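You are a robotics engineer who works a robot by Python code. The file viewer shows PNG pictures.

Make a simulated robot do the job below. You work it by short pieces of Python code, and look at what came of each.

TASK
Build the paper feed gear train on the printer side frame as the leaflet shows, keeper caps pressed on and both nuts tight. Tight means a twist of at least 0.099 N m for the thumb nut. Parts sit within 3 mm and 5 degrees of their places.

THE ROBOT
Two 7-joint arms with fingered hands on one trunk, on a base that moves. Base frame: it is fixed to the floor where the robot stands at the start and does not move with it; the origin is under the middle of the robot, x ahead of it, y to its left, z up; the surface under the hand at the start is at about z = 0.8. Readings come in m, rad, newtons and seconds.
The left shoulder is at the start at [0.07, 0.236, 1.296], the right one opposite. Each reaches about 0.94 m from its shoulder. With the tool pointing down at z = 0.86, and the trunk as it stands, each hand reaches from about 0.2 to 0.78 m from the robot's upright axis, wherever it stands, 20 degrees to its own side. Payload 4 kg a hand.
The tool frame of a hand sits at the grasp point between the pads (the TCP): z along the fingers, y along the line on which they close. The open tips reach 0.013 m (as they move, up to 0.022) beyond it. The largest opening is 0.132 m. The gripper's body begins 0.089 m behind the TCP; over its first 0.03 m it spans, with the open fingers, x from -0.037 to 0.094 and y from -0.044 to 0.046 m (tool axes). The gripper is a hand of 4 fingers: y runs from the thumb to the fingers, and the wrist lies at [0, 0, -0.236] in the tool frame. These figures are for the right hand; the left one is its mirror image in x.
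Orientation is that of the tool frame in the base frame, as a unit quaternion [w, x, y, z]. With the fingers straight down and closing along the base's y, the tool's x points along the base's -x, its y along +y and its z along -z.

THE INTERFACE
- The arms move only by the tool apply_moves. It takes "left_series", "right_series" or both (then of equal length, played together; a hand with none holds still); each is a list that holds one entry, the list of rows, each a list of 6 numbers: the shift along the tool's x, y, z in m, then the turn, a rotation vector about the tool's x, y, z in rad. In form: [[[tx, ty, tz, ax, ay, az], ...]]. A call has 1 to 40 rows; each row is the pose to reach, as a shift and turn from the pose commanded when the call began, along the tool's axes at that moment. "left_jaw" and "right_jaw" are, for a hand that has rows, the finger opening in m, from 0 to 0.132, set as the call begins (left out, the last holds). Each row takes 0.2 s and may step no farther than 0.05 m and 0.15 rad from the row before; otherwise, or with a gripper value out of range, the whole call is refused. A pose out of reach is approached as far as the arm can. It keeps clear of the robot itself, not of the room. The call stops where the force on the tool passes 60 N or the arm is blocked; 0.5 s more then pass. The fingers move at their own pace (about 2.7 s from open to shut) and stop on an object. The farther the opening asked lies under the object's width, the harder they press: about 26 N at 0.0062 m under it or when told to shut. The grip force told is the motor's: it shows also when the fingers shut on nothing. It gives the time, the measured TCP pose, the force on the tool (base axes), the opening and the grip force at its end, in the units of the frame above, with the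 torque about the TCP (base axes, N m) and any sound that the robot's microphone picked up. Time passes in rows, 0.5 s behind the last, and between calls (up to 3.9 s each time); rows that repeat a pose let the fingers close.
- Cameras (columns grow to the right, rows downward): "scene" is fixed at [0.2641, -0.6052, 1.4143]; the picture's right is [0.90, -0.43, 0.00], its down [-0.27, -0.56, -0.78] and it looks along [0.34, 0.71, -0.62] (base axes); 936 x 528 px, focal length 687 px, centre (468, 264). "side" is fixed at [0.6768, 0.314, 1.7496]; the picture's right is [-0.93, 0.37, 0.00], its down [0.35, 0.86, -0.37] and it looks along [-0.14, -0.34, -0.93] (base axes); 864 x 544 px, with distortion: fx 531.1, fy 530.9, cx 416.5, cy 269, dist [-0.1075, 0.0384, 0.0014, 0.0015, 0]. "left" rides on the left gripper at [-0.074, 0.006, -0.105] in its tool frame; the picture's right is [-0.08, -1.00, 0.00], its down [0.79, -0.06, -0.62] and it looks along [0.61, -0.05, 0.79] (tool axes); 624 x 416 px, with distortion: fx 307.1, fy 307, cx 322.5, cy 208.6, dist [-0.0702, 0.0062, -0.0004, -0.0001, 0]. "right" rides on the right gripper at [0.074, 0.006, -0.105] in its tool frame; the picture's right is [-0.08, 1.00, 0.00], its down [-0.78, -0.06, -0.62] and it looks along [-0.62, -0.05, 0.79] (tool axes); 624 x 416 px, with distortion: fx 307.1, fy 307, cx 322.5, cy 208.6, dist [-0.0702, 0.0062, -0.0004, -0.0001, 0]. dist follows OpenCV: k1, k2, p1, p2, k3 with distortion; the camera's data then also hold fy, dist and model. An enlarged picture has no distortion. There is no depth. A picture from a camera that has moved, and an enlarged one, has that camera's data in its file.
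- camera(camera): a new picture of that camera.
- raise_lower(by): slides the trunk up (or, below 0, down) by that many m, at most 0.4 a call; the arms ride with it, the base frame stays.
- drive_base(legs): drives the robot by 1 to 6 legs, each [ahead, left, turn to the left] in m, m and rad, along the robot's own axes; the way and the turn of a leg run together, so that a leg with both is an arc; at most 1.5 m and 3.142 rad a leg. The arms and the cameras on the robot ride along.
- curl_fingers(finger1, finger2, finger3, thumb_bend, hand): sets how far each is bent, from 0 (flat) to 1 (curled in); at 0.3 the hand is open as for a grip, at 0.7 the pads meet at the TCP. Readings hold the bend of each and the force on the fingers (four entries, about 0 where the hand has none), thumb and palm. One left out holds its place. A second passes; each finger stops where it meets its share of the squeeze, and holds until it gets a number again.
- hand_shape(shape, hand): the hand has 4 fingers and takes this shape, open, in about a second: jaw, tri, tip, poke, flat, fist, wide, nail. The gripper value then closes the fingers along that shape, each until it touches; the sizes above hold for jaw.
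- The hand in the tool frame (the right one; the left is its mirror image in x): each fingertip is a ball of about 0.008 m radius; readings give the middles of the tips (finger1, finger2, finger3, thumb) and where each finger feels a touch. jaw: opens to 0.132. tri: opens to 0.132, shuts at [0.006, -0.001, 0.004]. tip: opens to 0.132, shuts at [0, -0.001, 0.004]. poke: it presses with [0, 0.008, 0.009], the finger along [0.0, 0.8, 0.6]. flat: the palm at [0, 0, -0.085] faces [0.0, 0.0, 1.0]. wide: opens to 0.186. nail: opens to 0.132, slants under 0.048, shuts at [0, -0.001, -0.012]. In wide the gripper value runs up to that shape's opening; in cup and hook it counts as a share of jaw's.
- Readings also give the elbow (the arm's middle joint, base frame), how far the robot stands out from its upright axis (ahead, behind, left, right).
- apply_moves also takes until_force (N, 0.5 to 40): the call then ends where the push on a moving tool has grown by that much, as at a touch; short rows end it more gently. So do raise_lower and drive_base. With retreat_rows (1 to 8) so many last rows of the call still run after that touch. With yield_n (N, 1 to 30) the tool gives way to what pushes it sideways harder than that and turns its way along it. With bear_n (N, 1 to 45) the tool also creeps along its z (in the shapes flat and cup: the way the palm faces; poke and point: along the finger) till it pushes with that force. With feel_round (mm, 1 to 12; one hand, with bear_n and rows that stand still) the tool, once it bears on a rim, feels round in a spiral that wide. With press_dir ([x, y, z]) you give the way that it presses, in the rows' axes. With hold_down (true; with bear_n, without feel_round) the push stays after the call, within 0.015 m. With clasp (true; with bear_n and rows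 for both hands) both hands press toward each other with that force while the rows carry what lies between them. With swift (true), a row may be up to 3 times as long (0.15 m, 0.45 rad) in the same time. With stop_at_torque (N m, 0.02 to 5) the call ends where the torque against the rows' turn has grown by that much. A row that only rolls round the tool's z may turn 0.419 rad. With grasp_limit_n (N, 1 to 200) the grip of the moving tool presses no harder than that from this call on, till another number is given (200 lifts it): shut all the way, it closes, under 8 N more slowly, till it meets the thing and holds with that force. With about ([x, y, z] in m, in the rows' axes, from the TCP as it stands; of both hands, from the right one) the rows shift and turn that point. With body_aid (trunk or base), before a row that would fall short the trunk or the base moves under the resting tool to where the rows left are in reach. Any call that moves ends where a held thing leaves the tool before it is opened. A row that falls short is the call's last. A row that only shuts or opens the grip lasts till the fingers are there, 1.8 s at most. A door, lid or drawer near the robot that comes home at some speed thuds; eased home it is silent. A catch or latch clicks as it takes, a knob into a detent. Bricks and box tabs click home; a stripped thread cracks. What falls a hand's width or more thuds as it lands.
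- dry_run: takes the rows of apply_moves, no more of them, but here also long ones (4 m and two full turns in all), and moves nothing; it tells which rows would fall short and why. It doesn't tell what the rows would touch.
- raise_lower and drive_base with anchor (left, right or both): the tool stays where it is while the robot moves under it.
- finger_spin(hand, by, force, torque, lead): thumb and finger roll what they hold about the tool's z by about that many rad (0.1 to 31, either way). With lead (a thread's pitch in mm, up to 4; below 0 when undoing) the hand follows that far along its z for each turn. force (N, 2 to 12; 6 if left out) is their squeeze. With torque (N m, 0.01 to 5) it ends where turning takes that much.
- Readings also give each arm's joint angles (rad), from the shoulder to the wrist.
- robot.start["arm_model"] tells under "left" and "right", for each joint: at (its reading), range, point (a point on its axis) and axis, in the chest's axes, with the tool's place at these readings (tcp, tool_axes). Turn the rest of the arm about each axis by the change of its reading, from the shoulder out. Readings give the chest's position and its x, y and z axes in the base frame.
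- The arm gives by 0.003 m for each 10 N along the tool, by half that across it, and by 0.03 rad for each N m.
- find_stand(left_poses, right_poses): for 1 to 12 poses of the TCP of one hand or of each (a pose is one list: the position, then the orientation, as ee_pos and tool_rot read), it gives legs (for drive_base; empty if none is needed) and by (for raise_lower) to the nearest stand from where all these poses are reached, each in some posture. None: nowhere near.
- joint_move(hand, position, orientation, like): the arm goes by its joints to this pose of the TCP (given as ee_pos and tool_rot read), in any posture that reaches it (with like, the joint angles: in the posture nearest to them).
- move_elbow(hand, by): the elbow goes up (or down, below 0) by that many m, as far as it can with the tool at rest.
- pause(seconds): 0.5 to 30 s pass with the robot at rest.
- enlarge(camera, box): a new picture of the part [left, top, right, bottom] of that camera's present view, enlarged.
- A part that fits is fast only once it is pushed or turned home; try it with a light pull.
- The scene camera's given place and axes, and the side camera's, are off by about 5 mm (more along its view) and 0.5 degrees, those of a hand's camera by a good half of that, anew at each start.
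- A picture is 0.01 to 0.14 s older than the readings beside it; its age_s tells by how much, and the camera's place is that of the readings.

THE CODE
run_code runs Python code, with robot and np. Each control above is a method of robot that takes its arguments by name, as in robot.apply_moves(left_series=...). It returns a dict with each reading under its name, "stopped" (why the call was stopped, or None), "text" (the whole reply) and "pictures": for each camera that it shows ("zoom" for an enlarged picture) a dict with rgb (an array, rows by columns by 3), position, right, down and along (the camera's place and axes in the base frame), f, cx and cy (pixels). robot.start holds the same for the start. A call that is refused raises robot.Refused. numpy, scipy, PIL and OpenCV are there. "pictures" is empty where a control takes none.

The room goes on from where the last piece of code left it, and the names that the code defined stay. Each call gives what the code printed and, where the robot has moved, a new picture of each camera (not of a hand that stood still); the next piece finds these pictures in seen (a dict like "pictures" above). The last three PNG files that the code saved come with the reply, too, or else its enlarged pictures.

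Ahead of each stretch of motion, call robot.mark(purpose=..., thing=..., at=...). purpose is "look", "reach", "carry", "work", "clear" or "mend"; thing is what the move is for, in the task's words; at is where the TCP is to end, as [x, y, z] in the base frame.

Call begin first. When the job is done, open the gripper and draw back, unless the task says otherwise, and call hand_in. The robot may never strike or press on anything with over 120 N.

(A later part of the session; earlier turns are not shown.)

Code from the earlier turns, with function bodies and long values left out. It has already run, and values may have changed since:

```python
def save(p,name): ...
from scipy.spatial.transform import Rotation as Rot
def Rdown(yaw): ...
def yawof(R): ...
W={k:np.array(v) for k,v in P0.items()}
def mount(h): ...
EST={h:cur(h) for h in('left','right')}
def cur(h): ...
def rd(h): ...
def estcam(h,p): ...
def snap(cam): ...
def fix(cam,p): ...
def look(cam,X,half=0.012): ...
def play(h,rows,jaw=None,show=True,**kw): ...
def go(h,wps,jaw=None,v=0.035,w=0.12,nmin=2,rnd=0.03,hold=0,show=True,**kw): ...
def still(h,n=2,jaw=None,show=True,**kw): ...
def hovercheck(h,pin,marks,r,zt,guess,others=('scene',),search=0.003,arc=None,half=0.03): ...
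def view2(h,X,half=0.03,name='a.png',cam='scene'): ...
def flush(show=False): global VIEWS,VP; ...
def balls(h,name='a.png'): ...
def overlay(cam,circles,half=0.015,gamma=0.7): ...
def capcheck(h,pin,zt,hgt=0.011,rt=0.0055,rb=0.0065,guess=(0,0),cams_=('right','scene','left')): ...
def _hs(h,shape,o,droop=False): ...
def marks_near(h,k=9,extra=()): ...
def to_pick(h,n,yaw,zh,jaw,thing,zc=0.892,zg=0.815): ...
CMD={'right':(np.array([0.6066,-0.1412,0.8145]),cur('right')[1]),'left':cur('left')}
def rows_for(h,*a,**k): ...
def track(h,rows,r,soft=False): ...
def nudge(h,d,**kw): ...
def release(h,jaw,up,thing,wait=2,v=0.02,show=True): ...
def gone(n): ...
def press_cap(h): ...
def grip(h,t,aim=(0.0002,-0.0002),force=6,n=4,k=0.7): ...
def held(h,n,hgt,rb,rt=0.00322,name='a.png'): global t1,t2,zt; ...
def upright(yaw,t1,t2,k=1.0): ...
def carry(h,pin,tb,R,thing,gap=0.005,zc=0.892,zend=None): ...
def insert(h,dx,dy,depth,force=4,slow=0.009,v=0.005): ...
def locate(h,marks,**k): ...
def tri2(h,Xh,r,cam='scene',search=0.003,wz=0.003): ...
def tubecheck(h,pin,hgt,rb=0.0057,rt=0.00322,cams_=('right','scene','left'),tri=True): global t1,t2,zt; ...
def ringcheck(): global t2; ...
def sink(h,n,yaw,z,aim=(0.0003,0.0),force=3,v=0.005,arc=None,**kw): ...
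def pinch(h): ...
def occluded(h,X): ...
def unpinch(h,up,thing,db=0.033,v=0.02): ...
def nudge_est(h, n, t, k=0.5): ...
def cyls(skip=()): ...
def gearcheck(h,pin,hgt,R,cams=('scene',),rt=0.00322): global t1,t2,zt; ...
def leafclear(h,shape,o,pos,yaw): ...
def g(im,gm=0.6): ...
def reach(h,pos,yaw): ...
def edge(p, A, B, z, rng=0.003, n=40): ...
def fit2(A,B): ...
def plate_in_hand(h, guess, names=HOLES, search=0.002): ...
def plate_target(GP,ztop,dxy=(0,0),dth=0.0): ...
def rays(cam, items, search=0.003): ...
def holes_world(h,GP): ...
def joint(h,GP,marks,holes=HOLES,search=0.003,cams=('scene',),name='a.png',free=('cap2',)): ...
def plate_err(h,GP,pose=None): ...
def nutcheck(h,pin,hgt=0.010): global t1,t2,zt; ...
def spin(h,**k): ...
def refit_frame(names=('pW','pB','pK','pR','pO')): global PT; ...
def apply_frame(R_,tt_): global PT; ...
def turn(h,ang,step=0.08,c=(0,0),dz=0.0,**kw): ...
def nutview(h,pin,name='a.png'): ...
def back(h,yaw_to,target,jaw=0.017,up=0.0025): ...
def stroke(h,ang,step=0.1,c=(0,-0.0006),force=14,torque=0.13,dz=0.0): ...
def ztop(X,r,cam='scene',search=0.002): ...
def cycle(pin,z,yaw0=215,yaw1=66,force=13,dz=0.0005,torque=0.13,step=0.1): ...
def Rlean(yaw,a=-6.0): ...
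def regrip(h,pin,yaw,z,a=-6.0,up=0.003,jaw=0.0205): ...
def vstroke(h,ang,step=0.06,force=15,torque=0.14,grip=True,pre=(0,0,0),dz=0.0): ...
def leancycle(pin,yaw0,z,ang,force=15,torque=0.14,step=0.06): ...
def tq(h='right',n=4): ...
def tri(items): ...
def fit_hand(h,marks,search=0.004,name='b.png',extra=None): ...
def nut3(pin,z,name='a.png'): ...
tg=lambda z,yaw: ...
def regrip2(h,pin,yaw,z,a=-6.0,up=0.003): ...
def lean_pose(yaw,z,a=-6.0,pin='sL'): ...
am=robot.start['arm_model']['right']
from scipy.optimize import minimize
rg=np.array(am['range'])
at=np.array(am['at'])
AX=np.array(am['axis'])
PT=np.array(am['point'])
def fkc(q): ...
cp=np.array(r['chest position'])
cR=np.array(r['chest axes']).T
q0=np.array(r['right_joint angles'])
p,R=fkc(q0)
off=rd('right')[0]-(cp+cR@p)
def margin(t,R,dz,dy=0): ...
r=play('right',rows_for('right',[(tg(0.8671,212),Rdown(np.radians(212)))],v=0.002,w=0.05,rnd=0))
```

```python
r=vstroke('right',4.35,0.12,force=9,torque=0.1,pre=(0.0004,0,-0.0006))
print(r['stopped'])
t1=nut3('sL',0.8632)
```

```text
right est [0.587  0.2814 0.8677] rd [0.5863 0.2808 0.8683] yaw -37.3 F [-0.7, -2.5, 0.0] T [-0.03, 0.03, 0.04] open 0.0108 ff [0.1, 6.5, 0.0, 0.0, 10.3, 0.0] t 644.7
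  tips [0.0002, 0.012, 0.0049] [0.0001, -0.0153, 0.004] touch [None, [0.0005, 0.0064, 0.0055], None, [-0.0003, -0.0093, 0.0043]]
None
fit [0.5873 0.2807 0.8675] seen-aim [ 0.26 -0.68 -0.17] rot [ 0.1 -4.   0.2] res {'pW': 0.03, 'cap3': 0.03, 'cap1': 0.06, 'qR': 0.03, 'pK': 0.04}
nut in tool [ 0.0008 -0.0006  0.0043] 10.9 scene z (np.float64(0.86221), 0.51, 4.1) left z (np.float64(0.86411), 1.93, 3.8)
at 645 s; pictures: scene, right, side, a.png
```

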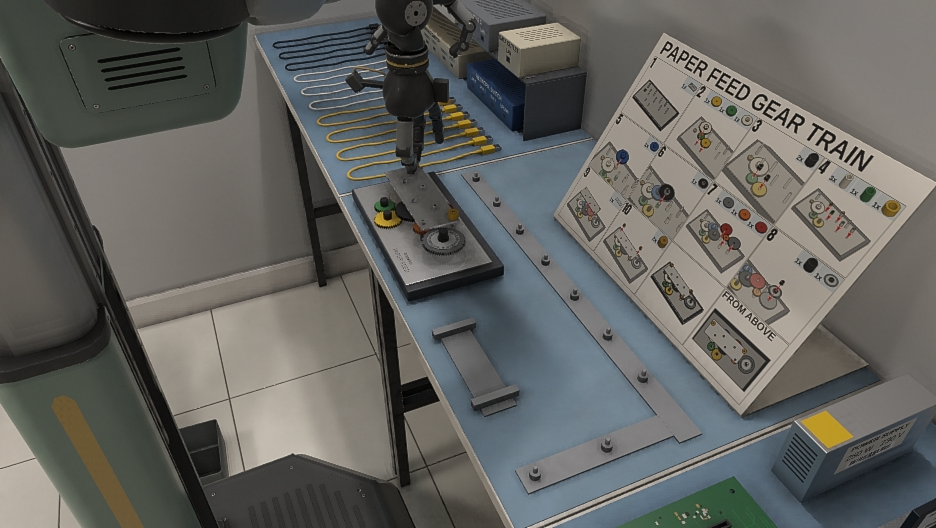

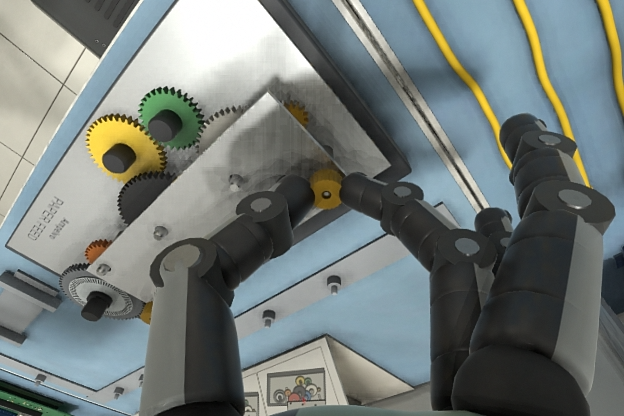

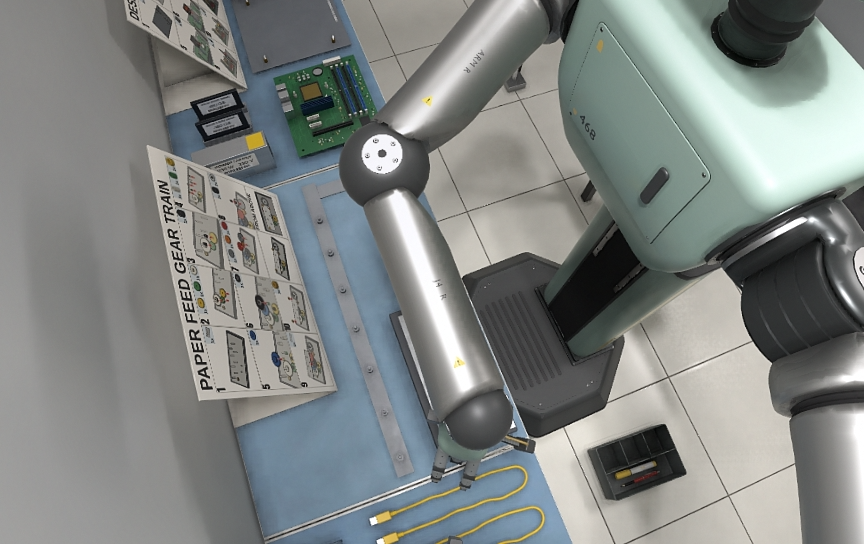

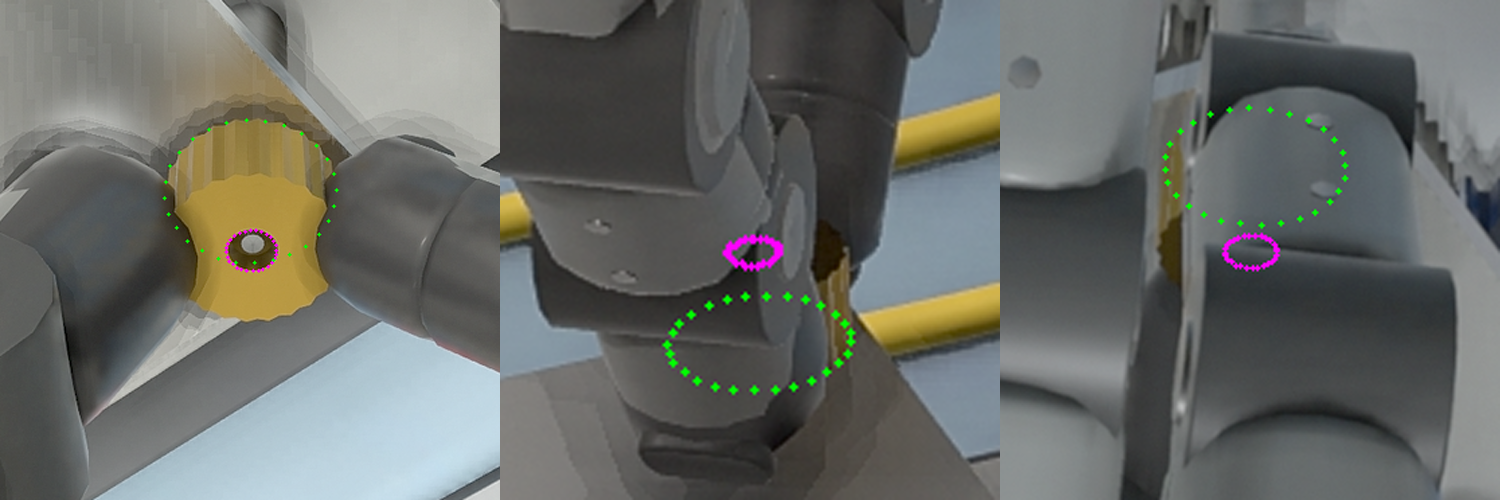

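```python
CMD['right']=(0.5*(EST['right'][0]+CMD['right'][0]),CMD['right'][1])
t,R=lean_pose(108,0.8662,a=-5.5); p0,R0=CMD['right']
rows=[[0.0]*6]+rows_for('right',[(p0+[0,0,0.003],R0),(t+[0,0,0.003],R),(t,R)],v=0.002,w=0.14,rnd=0)
d=robot.dry_run(right_series=[rows]); print(len(rows),d['text'][:300])
if 'every row' in d['text']:
    r=play('right',rows,jaw=0.0205); print(r['right_joint angles'])
    t1=nut3('sL',0.8632)
```

```text
24 every row is in reach
right fingertips at the last pose, as now bent (base frame): [[0.52, 0.235, 0.868], [0.574, 0.276, 0.861], [0.506, 0.278, 0.869], [0.6, 0.285, 0.859]]
right est [0.586  0.2805 0.8662] rd [0.5845 0.2817 0.8642] yaw 107.7 F [0.0, -0.8, 0.8] T [0.0, -0.02, 0.02] open 0.0194 ff [0.0, 0.0, 0.0, 0.0, 0.1, 0.0] t 650.6
[1.412, -0.407, -1.857, 1.157, -1.337, 0.042, -0.305]
fit [0.5856 0.2821 0.8659] seen-aim [-0.39  1.63 -0.34] rot [-1.9 -2.8 -5.2] res {'pW': 0.04, 'cap3': 0.03, 'cap1': 0.05, 'qW': 0.02}
nut in tool [ 0.0017 -0.0004  0.0026] 8.6 scene z (np.float64(0.86314), 0.01, 6.3) left z (np.float64(0.86369), 0.23, 6.1)
at 651 s; pictures: scene, right, side, a.png
```

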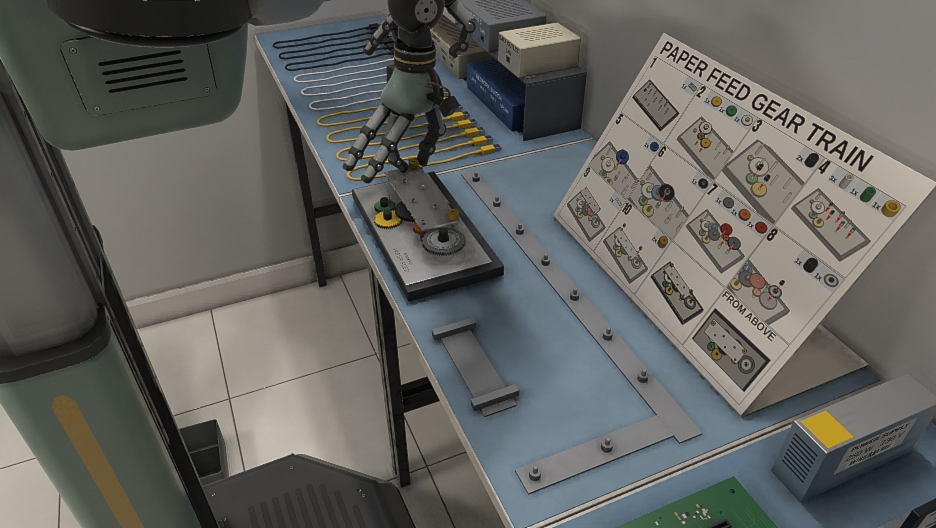

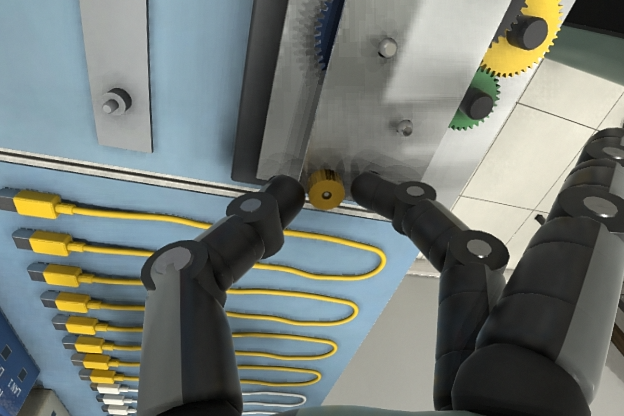

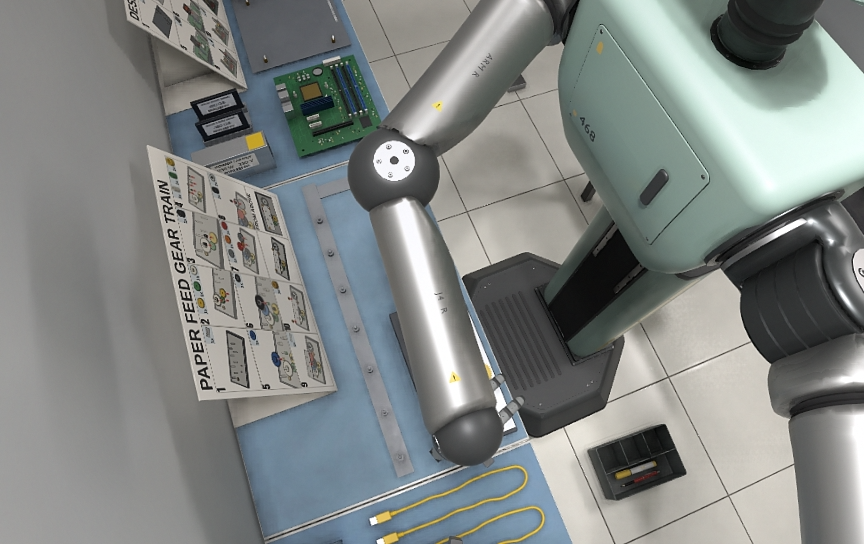

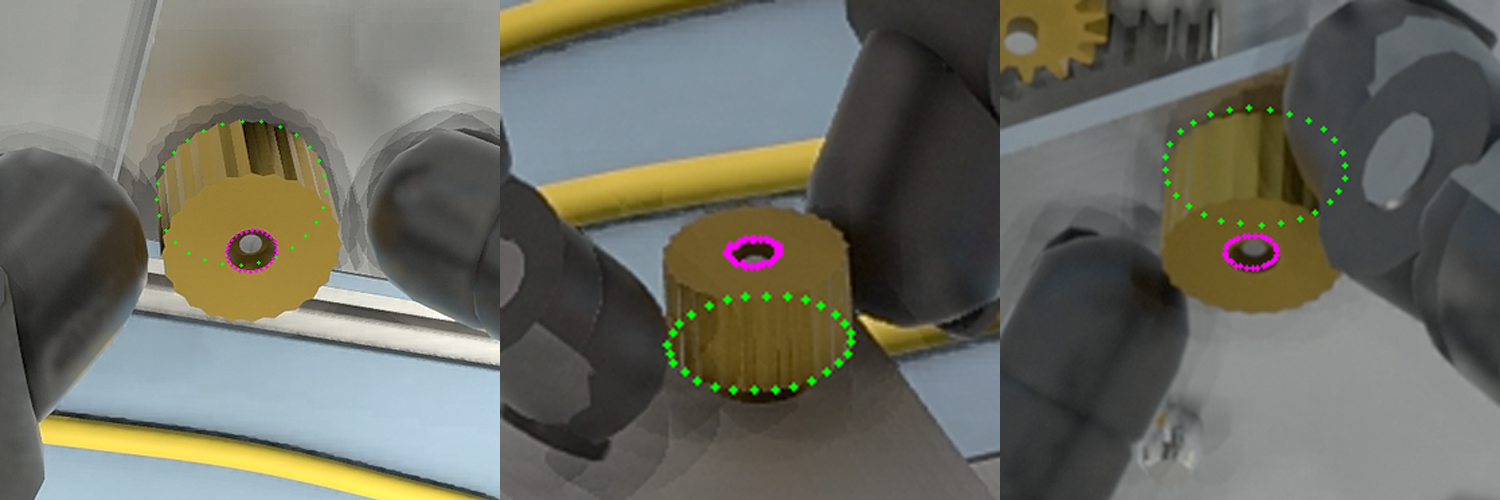

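```python
r=vstroke('right',0.9,0.06,force=15,torque=0.14,pre=(0.0015,0,0))
print(r['stopped'])
T=tq()
t1=nut3('sL',0.863)
```

```text
!! estimate differs from reading 0.0011001705893781046 0.8327884864214276
right est [0.5861 0.2801 0.8651] rd [0.5861 0.2801 0.8651] yaw 60.3 F [2.6, 1.2, 0.3] T [0.04, -0.08, 0.06] open 0.0105 ff [0.1, 12.9, 0.0, 0.0, 15.6, 0.0] t 654.5
  TEXT: ['stopped in row 17 (right hand): the torque grew by the amount asked; the commanded pose is now the measured one']
  tips [0.0007, 0.0125, 0.006] [-0.0002, -0.0139, 0.003] touch [None, [-0.0001, 0.0075, 0.0046], None, [0.0015, -0.0109, 0.0081]]
stopped in row 17 (right hand): the torque grew by the amount asked; the commanded pose is now the measured one
torque z [0.11 0.08 0.07 0.04] mean [ 0.    -0.088  0.075] F [1.55, 0.92, 0.0] ff [0.0, 13.1, 0.0, 0.0, 15.8, 0.0] touch [None, [-0.0002, 0.0079, 0.0037], None, [0.0014, -0.0111, 0.0083]]
fit [0.5876 0.2807 0.8658] seen-aim [1.46 0.61 0.71] rot [-3.6  1.1 -0. ] res {'pW': 0.02, 'qW': 0.02}
nut in tool [0.0006 0.0007 0.0029] 8.5 scene z (np.float64(0.86307), 0.03, 6.1) left z (np.float64(0.86364), 0.12, 6.5)
at 657 s; pictures: scene, right, side, a.png
```

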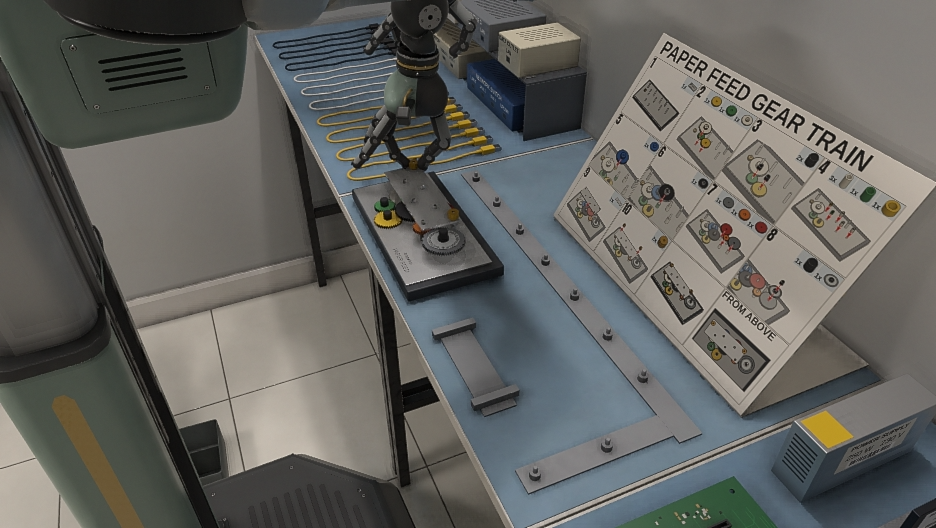

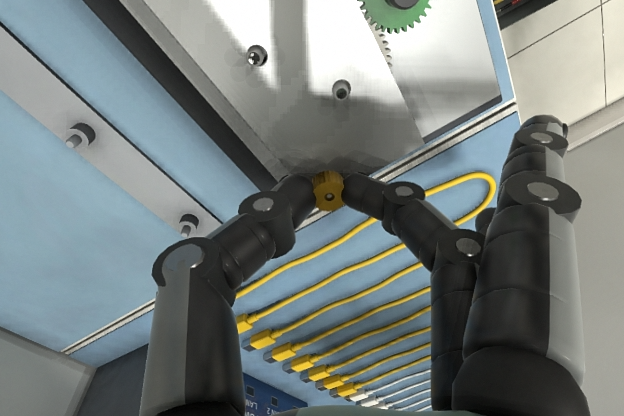

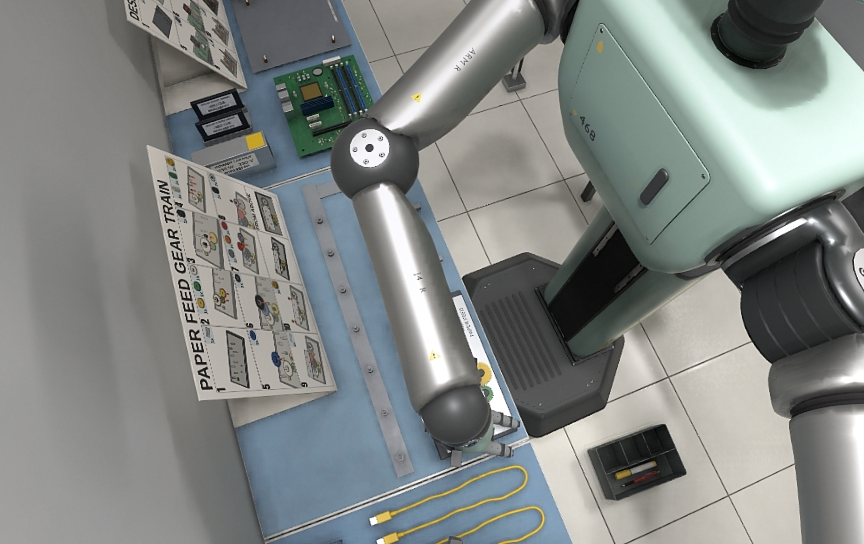

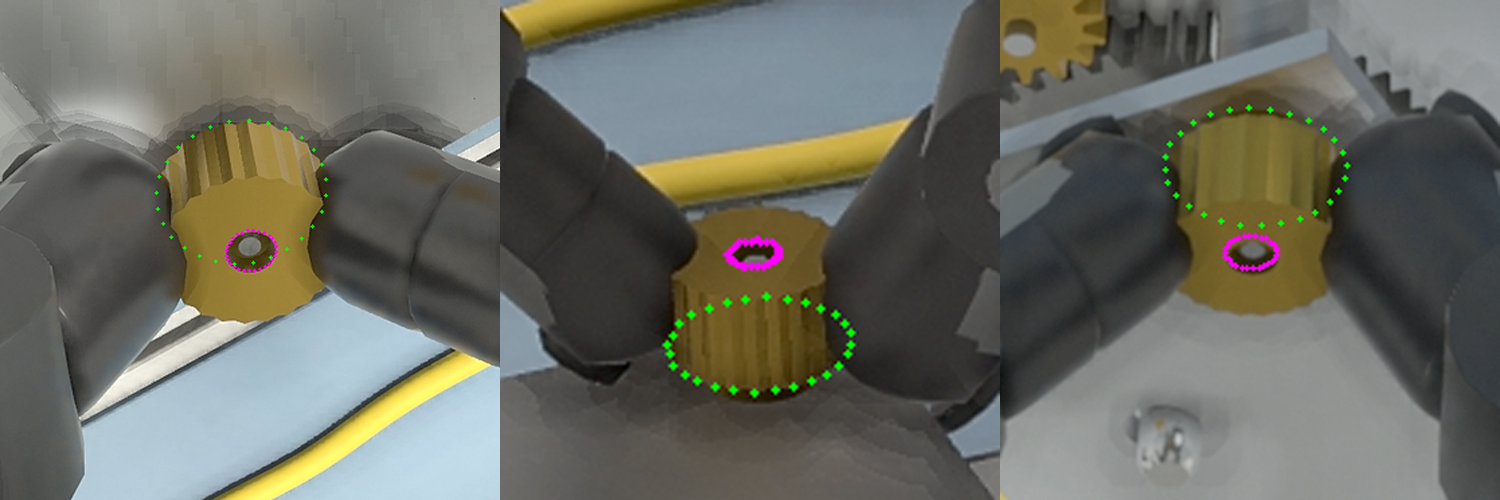

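```python
Rr=rd('right')[1]; ps=np.r_[W['sL'][:2],0.863]-Rr@t1; print('seen from nut',ps,'fit',EST['right'][0],'cmd',CMD['right'][0])
CMD['right']=(0.5*(ps+CMD['right'][0])*np.array([1,1,0])+np.array([0,0,0.8658]),CMD['right'][1])
t,R=lean_pose(120,0.8663,a=-5.5); p0,R0=CMD['right']
rows=[[0.0]*6]*2+rows_for('right',[(p0+[0,0,0.002],R0),(t+[0,0,0.002],R),(t,R)],v=0.002,w=0.14,rnd=0)
d=robot.dry_run(right_series=[rows]); print(len(rows),d['text'][:300])
if 'every row' in d['text']:
    r=play('right',rows,jaw=0.0205); print(r['right_joint angles'])
    t1=nut3('sL',0.863)
```

```text
seen from nut [0.5875 0.2806 0.8658] fit [0.5876 0.2807 0.8658] cmd [0.5861 0.2801 0.8651]
13 every row is in reach
right fingertips at the last pose, as now bent (base frame): [[0.525, 0.218, 0.872], [0.575, 0.273, 0.862], [0.507, 0.26, 0.869], [0.598, 0.286, 0.861]]
right est [0.586  0.2804 0.8663] rd [0.5854 0.2783 0.8656] yaw 120.1 F [0.3, -0.4, -0.2] T [0.0, -0.02, -0.04] open 0.0202 ff [0.0, 0.0, 0.0, 0.0, 0.0, 0.0] t 660.3
[1.312, -0.401, -1.731, 1.093, -1.463, -0.103, -0.592]
fit [0.5859 0.2797 0.8662] seen-aim [-0.16 -0.69 -0.08] rot [ 0.4  5.2 -0.1] res {'pW': 0.05, 'cap3': 0.03, 'cap1': 0.04, 'qW': 0.02, 'pK': 0.02}
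nut in tool [-0.0005 -0.0011  0.0031] 9.1 scene z (np.float64(0.86307), 0.03, 6.2) left z (np.float64(0.86361), 0.17, 5.4)
at 660 s; pictures: scene, right, side, a.png
```

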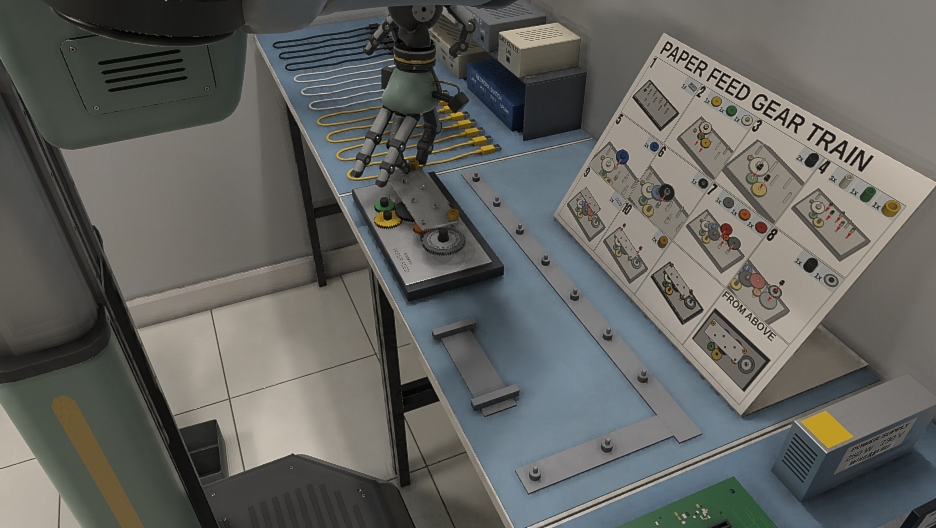

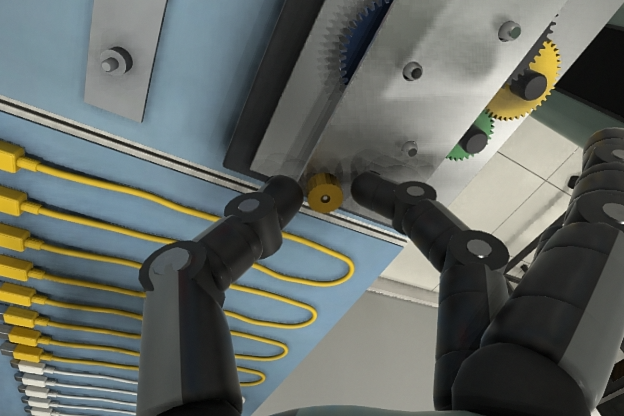

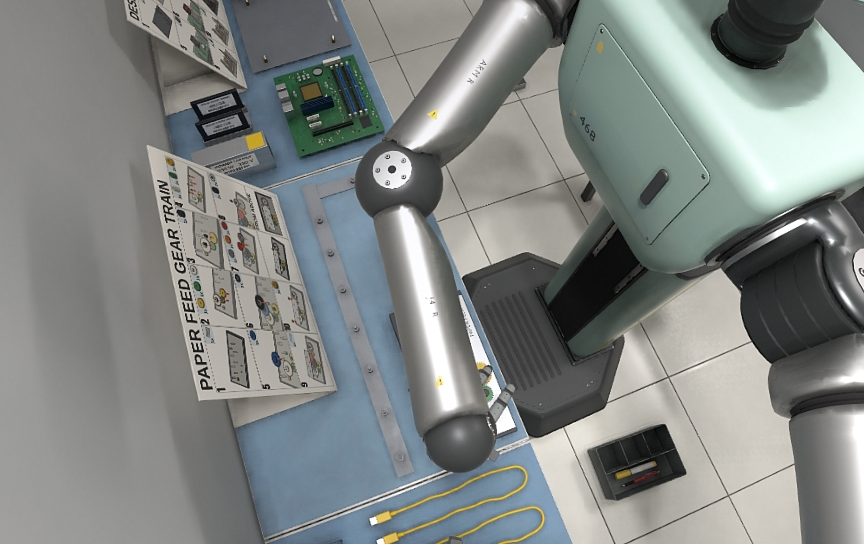

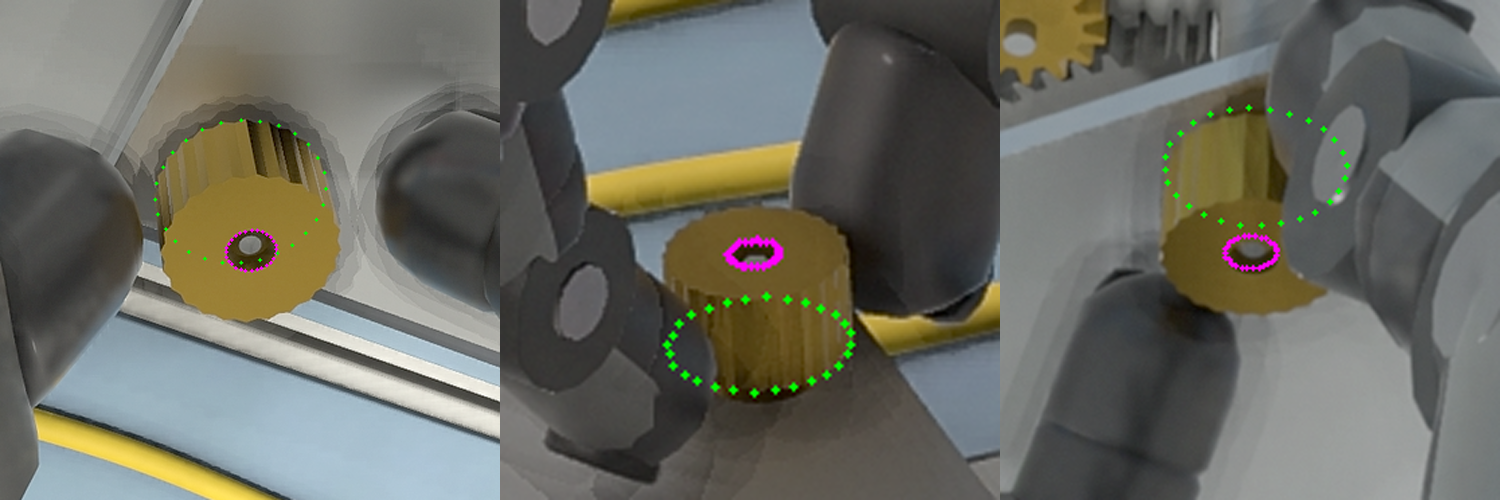

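```python
r=vstroke('right',0.7,0.05,force=15,torque=0.14,pre=(-0.0004,-0.0003,-0.0002))
print(r['stopped'])
T=tq()
t1=nut3('sL',0.863)
```

```text
right est [0.5861 0.2811 0.8665] rd [0.5853 0.2805 0.8651] yaw 80.2 F [1.4, -1.1, -0.3] T [-0.01, -0.02, 0.09] open 0.0114 ff [0.0, 10.3, 0.0, 0.1, 10.7, 0.1] t 664.4
  tips [-0.0005, 0.0122, 0.0052] [-0.0005, -0.0149, 0.0025] touch [None, [-0.0009, 0.0076, 0.0042], None, [0.0008, -0.0081, 0.0039]]
None
torque z [0.1  0.06 0.04 0.09] mean [-0.01  -0.007  0.073] F [1.07, -1.55, 0.01] ff [0.1, 13.6, 0.0, 0.0, 14.5, 0.1] touch [None, [-0.0003, 0.0065, 0.0033], None, [0.0015, -0.0085, 0.0039]]
fit [0.5881 0.2817 0.8669] seen-aim [1.98 0.58 0.42] rot [-8.4 21.8  6.9] res {'pW': 0.5, 'cap3': 0.28, 'qW': 0.12, 'qR': 0.16}
nut in tool [ 0.0001 -0.0003  0.0041] 10.6 scene z (np.float64(0.86303), 0.02, 6.1) left z (np.float64(0.86347), 0.09, 6.2)
at 666 s; pictures: scene, right, side, a.png
```

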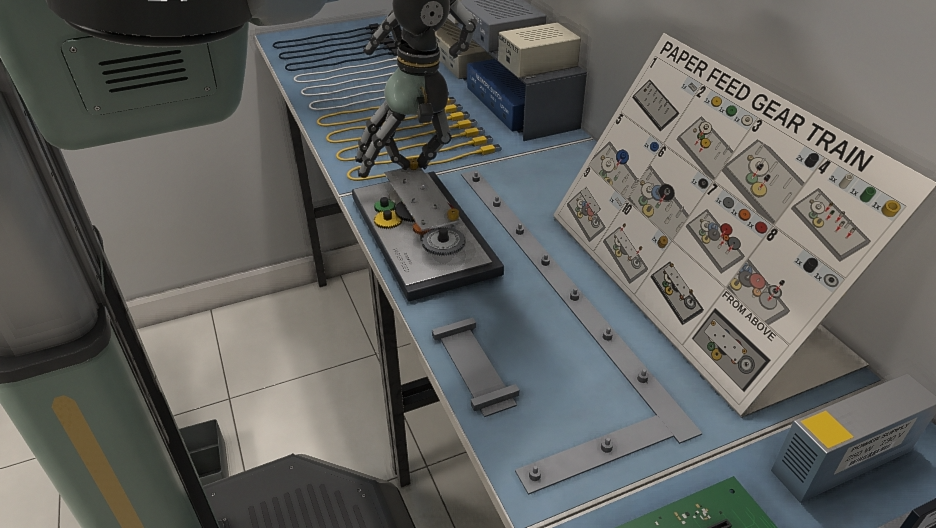

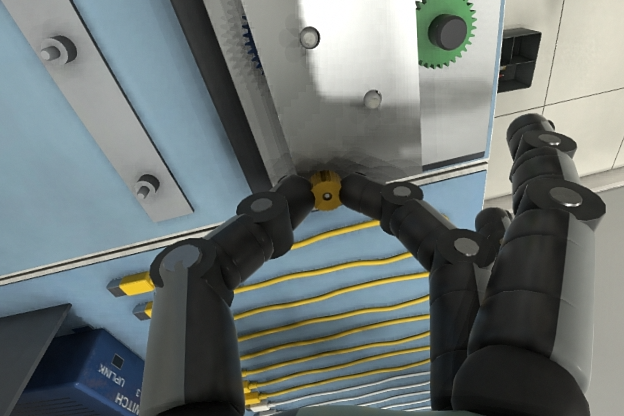

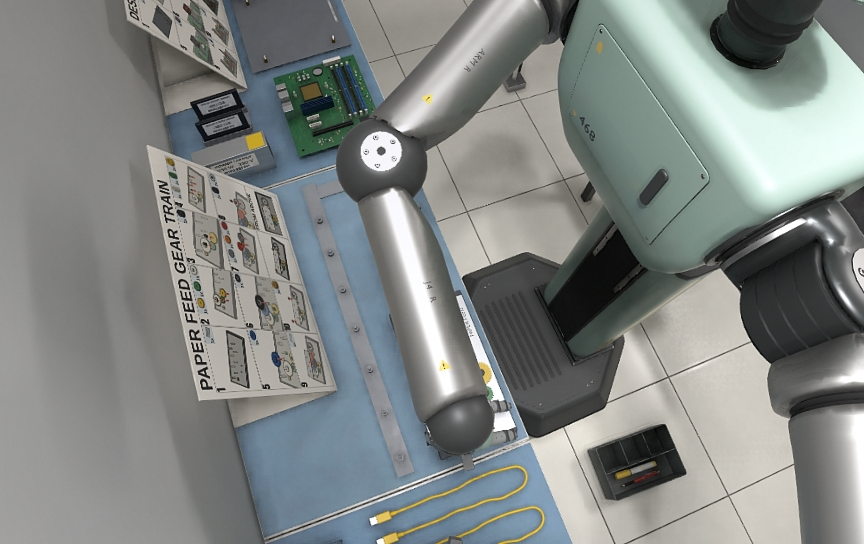

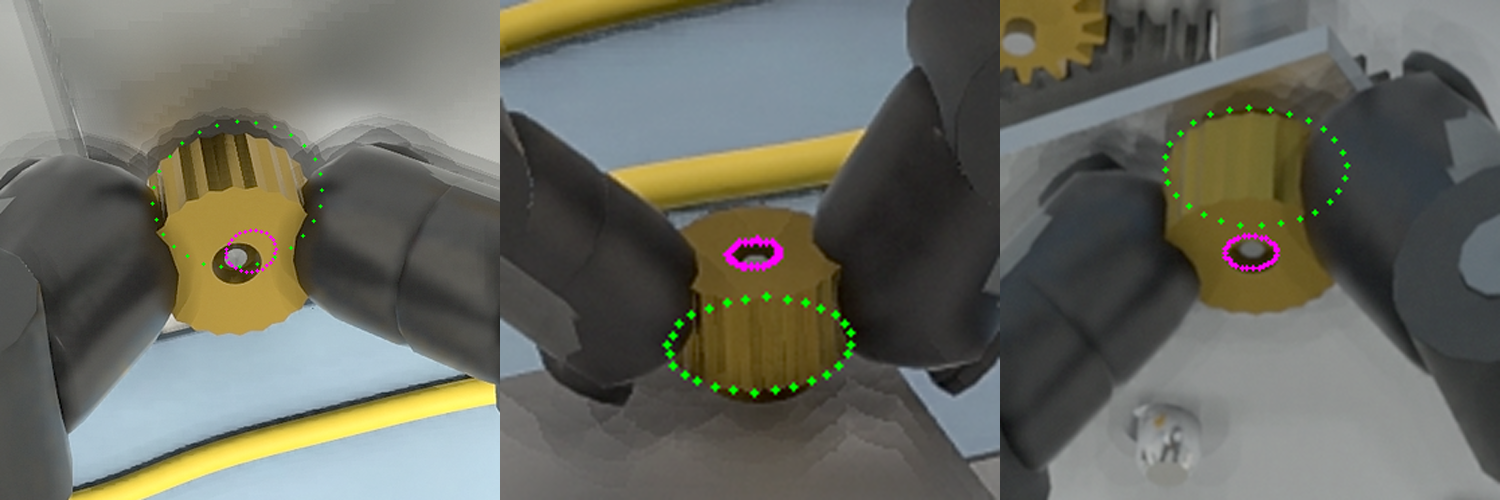

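```python
t,R=lean_pose(120,0.8663,a=-5.5); t=t+np.array([0,0.0003,0]); p0,R0=CMD['right']
rows=[[0.0]*6]*2+rows_for('right',[(p0+[0,0,0.0015],R0),(t+[0,0,0.0015],R),(t,R)],v=0.002,w=0.14,rnd=0)
r=play('right',rows,jaw=0.0205); print(r['right_joint angles'])
t1=nut3('sL',0.863)
```

```text
right est [0.586  0.2807 0.8663] rd [0.5863 0.2796 0.8653] yaw 119.9 F [-0.6, -0.1, -0.4] T [0.03, -0.02, -0.02] open 0.0199 ff [0.0, 0.0, 0.1, 0.0, 0.0, 0.0] t 669.7
[1.307, -0.4, -1.73, 1.096, -1.459, -0.113, -0.59]
fit [0.5859 0.2805 0.866 ] seen-aim [-0.13 -0.18 -0.31] rot [ 2.4  0.2 -2.5] res {'pW': 0.04, 'cap3': 0.03, 'cap1': 0.05, 'qW': 0.02, 'pK': 0.01}
nut in tool [ 0.0002 -0.0007  0.0029] 9.2 scene z (np.float64(0.86308), 0.01, 6.1) left z (np.float64(0.86362), 0.14, 5.4)
at 670 s; pictures: scene, right, side, a.png
```

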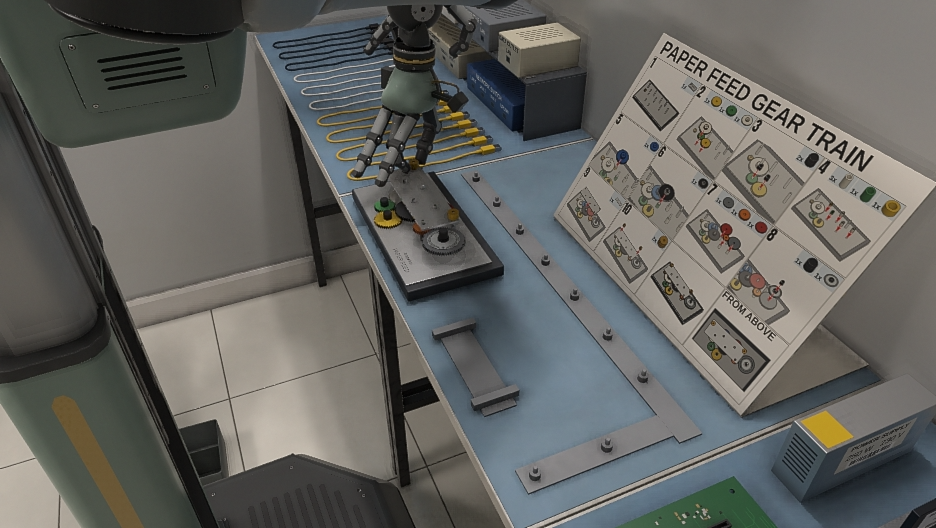

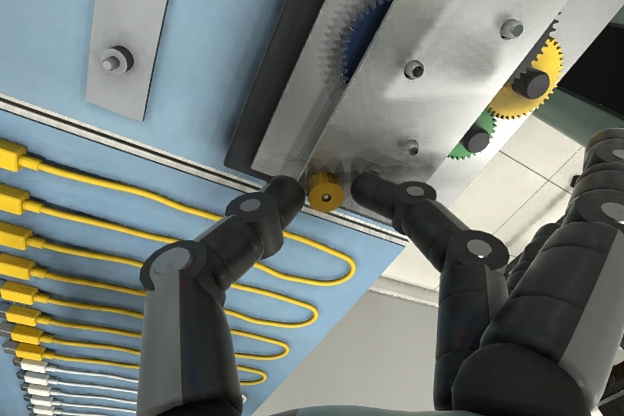

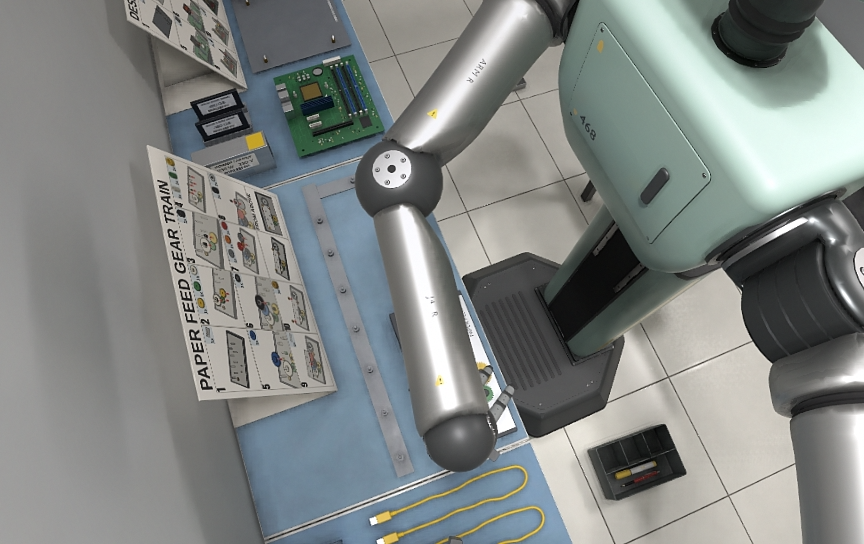

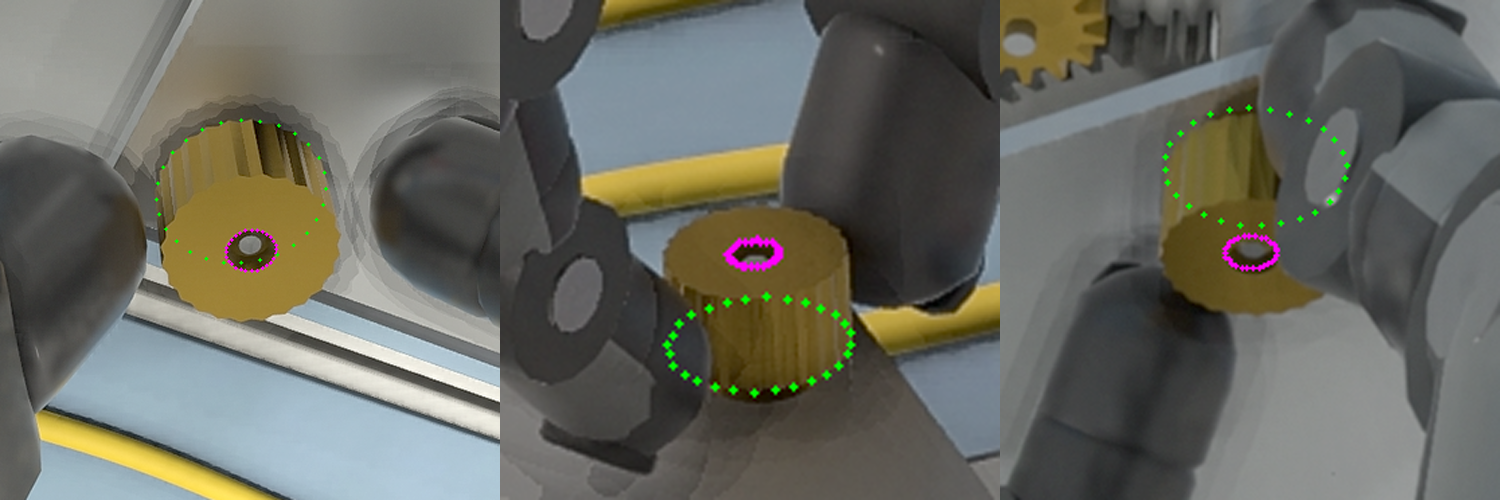

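```python
r=vstroke('right',0.7,0.04,force=16,torque=0.17,pre=(0.0,0.0,-0.0003))
print(r['stopped'])
T=tq(n=6)
snap('scene'); snap('left'); Xn=np.r_[W['sL'][:2],0.863]; print(ztop(Xn,0.0022))
cs=[(Xn,0.0022),(Xn-[0,0,0.009],0.0079)]
save(np.hstack([overlay(c,cs,half=0.022) for c in ('scene','left')]),'a.png')
```

```text
right est [0.586  0.2809 0.8666] rd [0.5872 0.2802 0.8656] yaw 80.0 F [-2.0, -2.5, -0.4] T [-0.04, 0.01, 0.04] open 0.0122 ff [0.1, 15.0, 0.0, 0.0, 14.1, 0.1] t 674.5
  tips [-0.0008, 0.0128, 0.0055] [-0.0002, -0.0148, 0.0021] touch [None, [0.0015, 0.0082, 0.0042], None, [-0.0013, -0.0081, 0.0034]]
None
torque z [0.04 0.02 0.03 0.03 0.01 0.05] mean [0.003 0.005 0.03 ] F [-2.39, -0.81, -0.18] ff [0.0, 15.3, 0.1, 0.1, 13.8, 0.0] touch [None, [0.0005, 0.0079, 0.0043], None, [0.0002, -0.0078, 0.0047]]
(np.float64(0.86302), 0.02, 6.2)
at 678 s; pictures: scene, right, side, a.png
```

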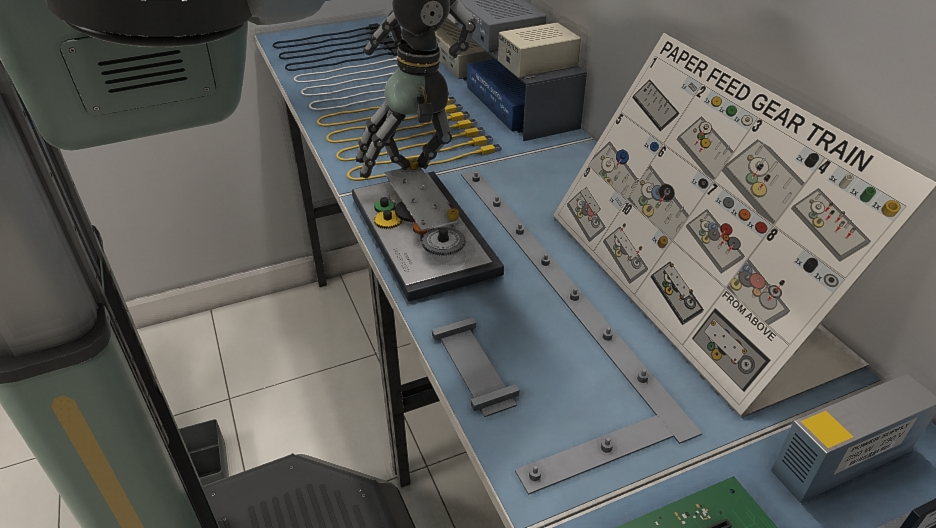

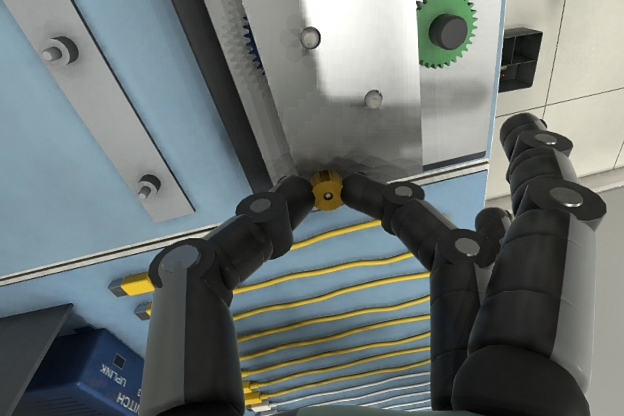

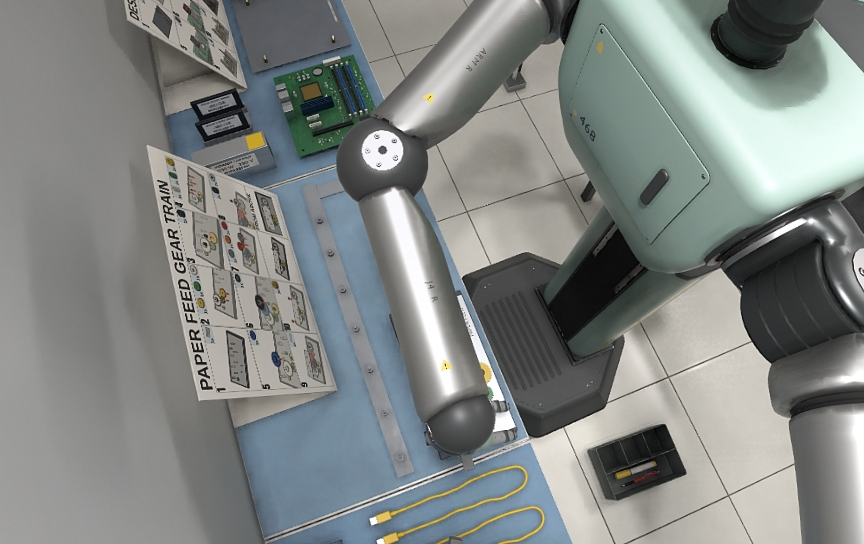

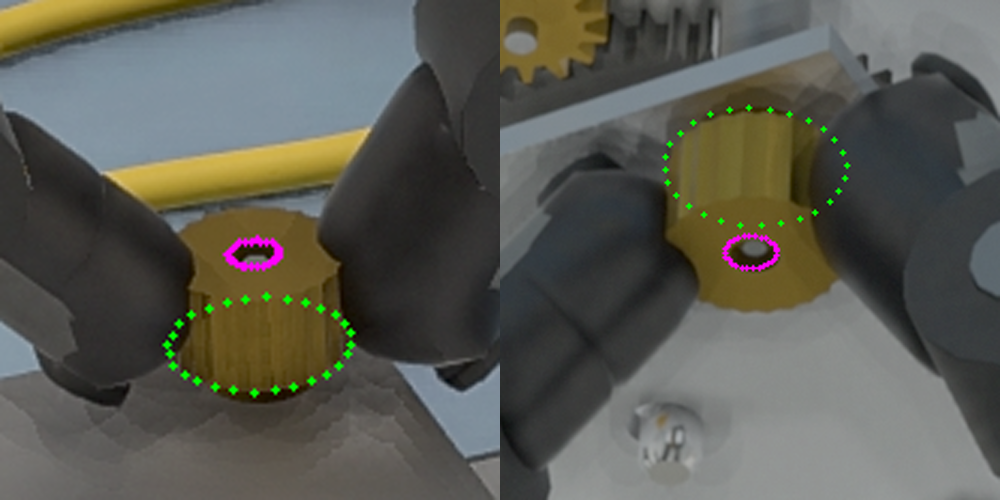

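```python
print(r['text'])
snap('scene')
XA=np.r_[W['sR'][:2],0.863]; print('A',ztop(XA,0.0022),'B',ztop(Xn,0.0022))
save(np.hstack([overlay('scene',[(X,0.0022)],half=0.02) for X in (XA,Xn)]),'a.png')
```

```text
clock: 674.5
left_ee_pos: [0.6909, 0.4407, 0.96]
left_tool_rot: [0.001, -0.486, 0.874, -0.002]
left_contact_force: [0.2, -0.1, 0.6]
left_ft_torque: [-0.01, 0.01, 0.02]
left_opening: 0.0554
left_gripper_force: 0.0
left_shape: nail
left_bend: [0.01, 0.55, 0.01, 0.42]
left_finger forces: [0.0, 0.0, 0.0, 0.1, 0.0, 0.1]
left_fingertips: [[-0.0239, 0.1032, -0.0116], [-0.0001, 0.0363, -0.006], [0.0231, 0.1016, -0.012], [-0.0002, -0.0363, -0.0064]]
left_joint angles: [1.866, 1.045, -2.087, 1.901, -1.272, 0.052, -1.297]
left_elbow: [0.475, 0.6104, 1.3556]
right_ee_pos: [0.5872, 0.2802, 0.8656]
right_tool_rot: [-0.033, -0.642, 0.765, 0.037]
right_contact_force: [-2.0, -2.5, -0.4]
right_ft_torque: [-0.04, 0.01, 0.04]
right_opening: 0.0122
right_gripper_force: 15.7
right_shape: tip
right_bend: [0.26, 0.67, 0.27, 0.66]
right_finger forces: [0.1, 15.0, 0.0, 0.0, 14.1, 0.1]
right_fingertips: [[0.0232, 0.0783, 0.004], [-0.0008, 0.0128, 0.0055], [-0.0231, 0.0776, 0.0041], [-0.0002, -0.0148, 0.0021]]
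right_touch: [-, [0.0015, 0.0082, 0.0042], -, [-0.0013, -0.0081, 0.0034]]
right_joint angles: [1.429, -0.363, -1.871, 1.223, -1.274, 0.054, 0.201]
right_elbow: [0.5871, 0.0022, 1.258]
right joints allow a turn about the tool's z of: [2.793, -3.316]
trunk travel left (down, up): [-0.793, 0.147]
robot x, y, heading: [0.2103, 0.089, -0.006]
stands out: [0.555, 0.288, 0.605, 0.307]
chest position: [0.213, 0.0923, 1.3126]
chest axes: [[1.0, -0.0033, -0.0032], [0.0033, 1.0, -0.0018], [0.0032, 0.0018, 1.0]]
A (np.float64(0.86295), 0.0, 5.7) B (np.float64(0.86302), 0.02, 6.2)
at 678 s; pictures: a.png
```

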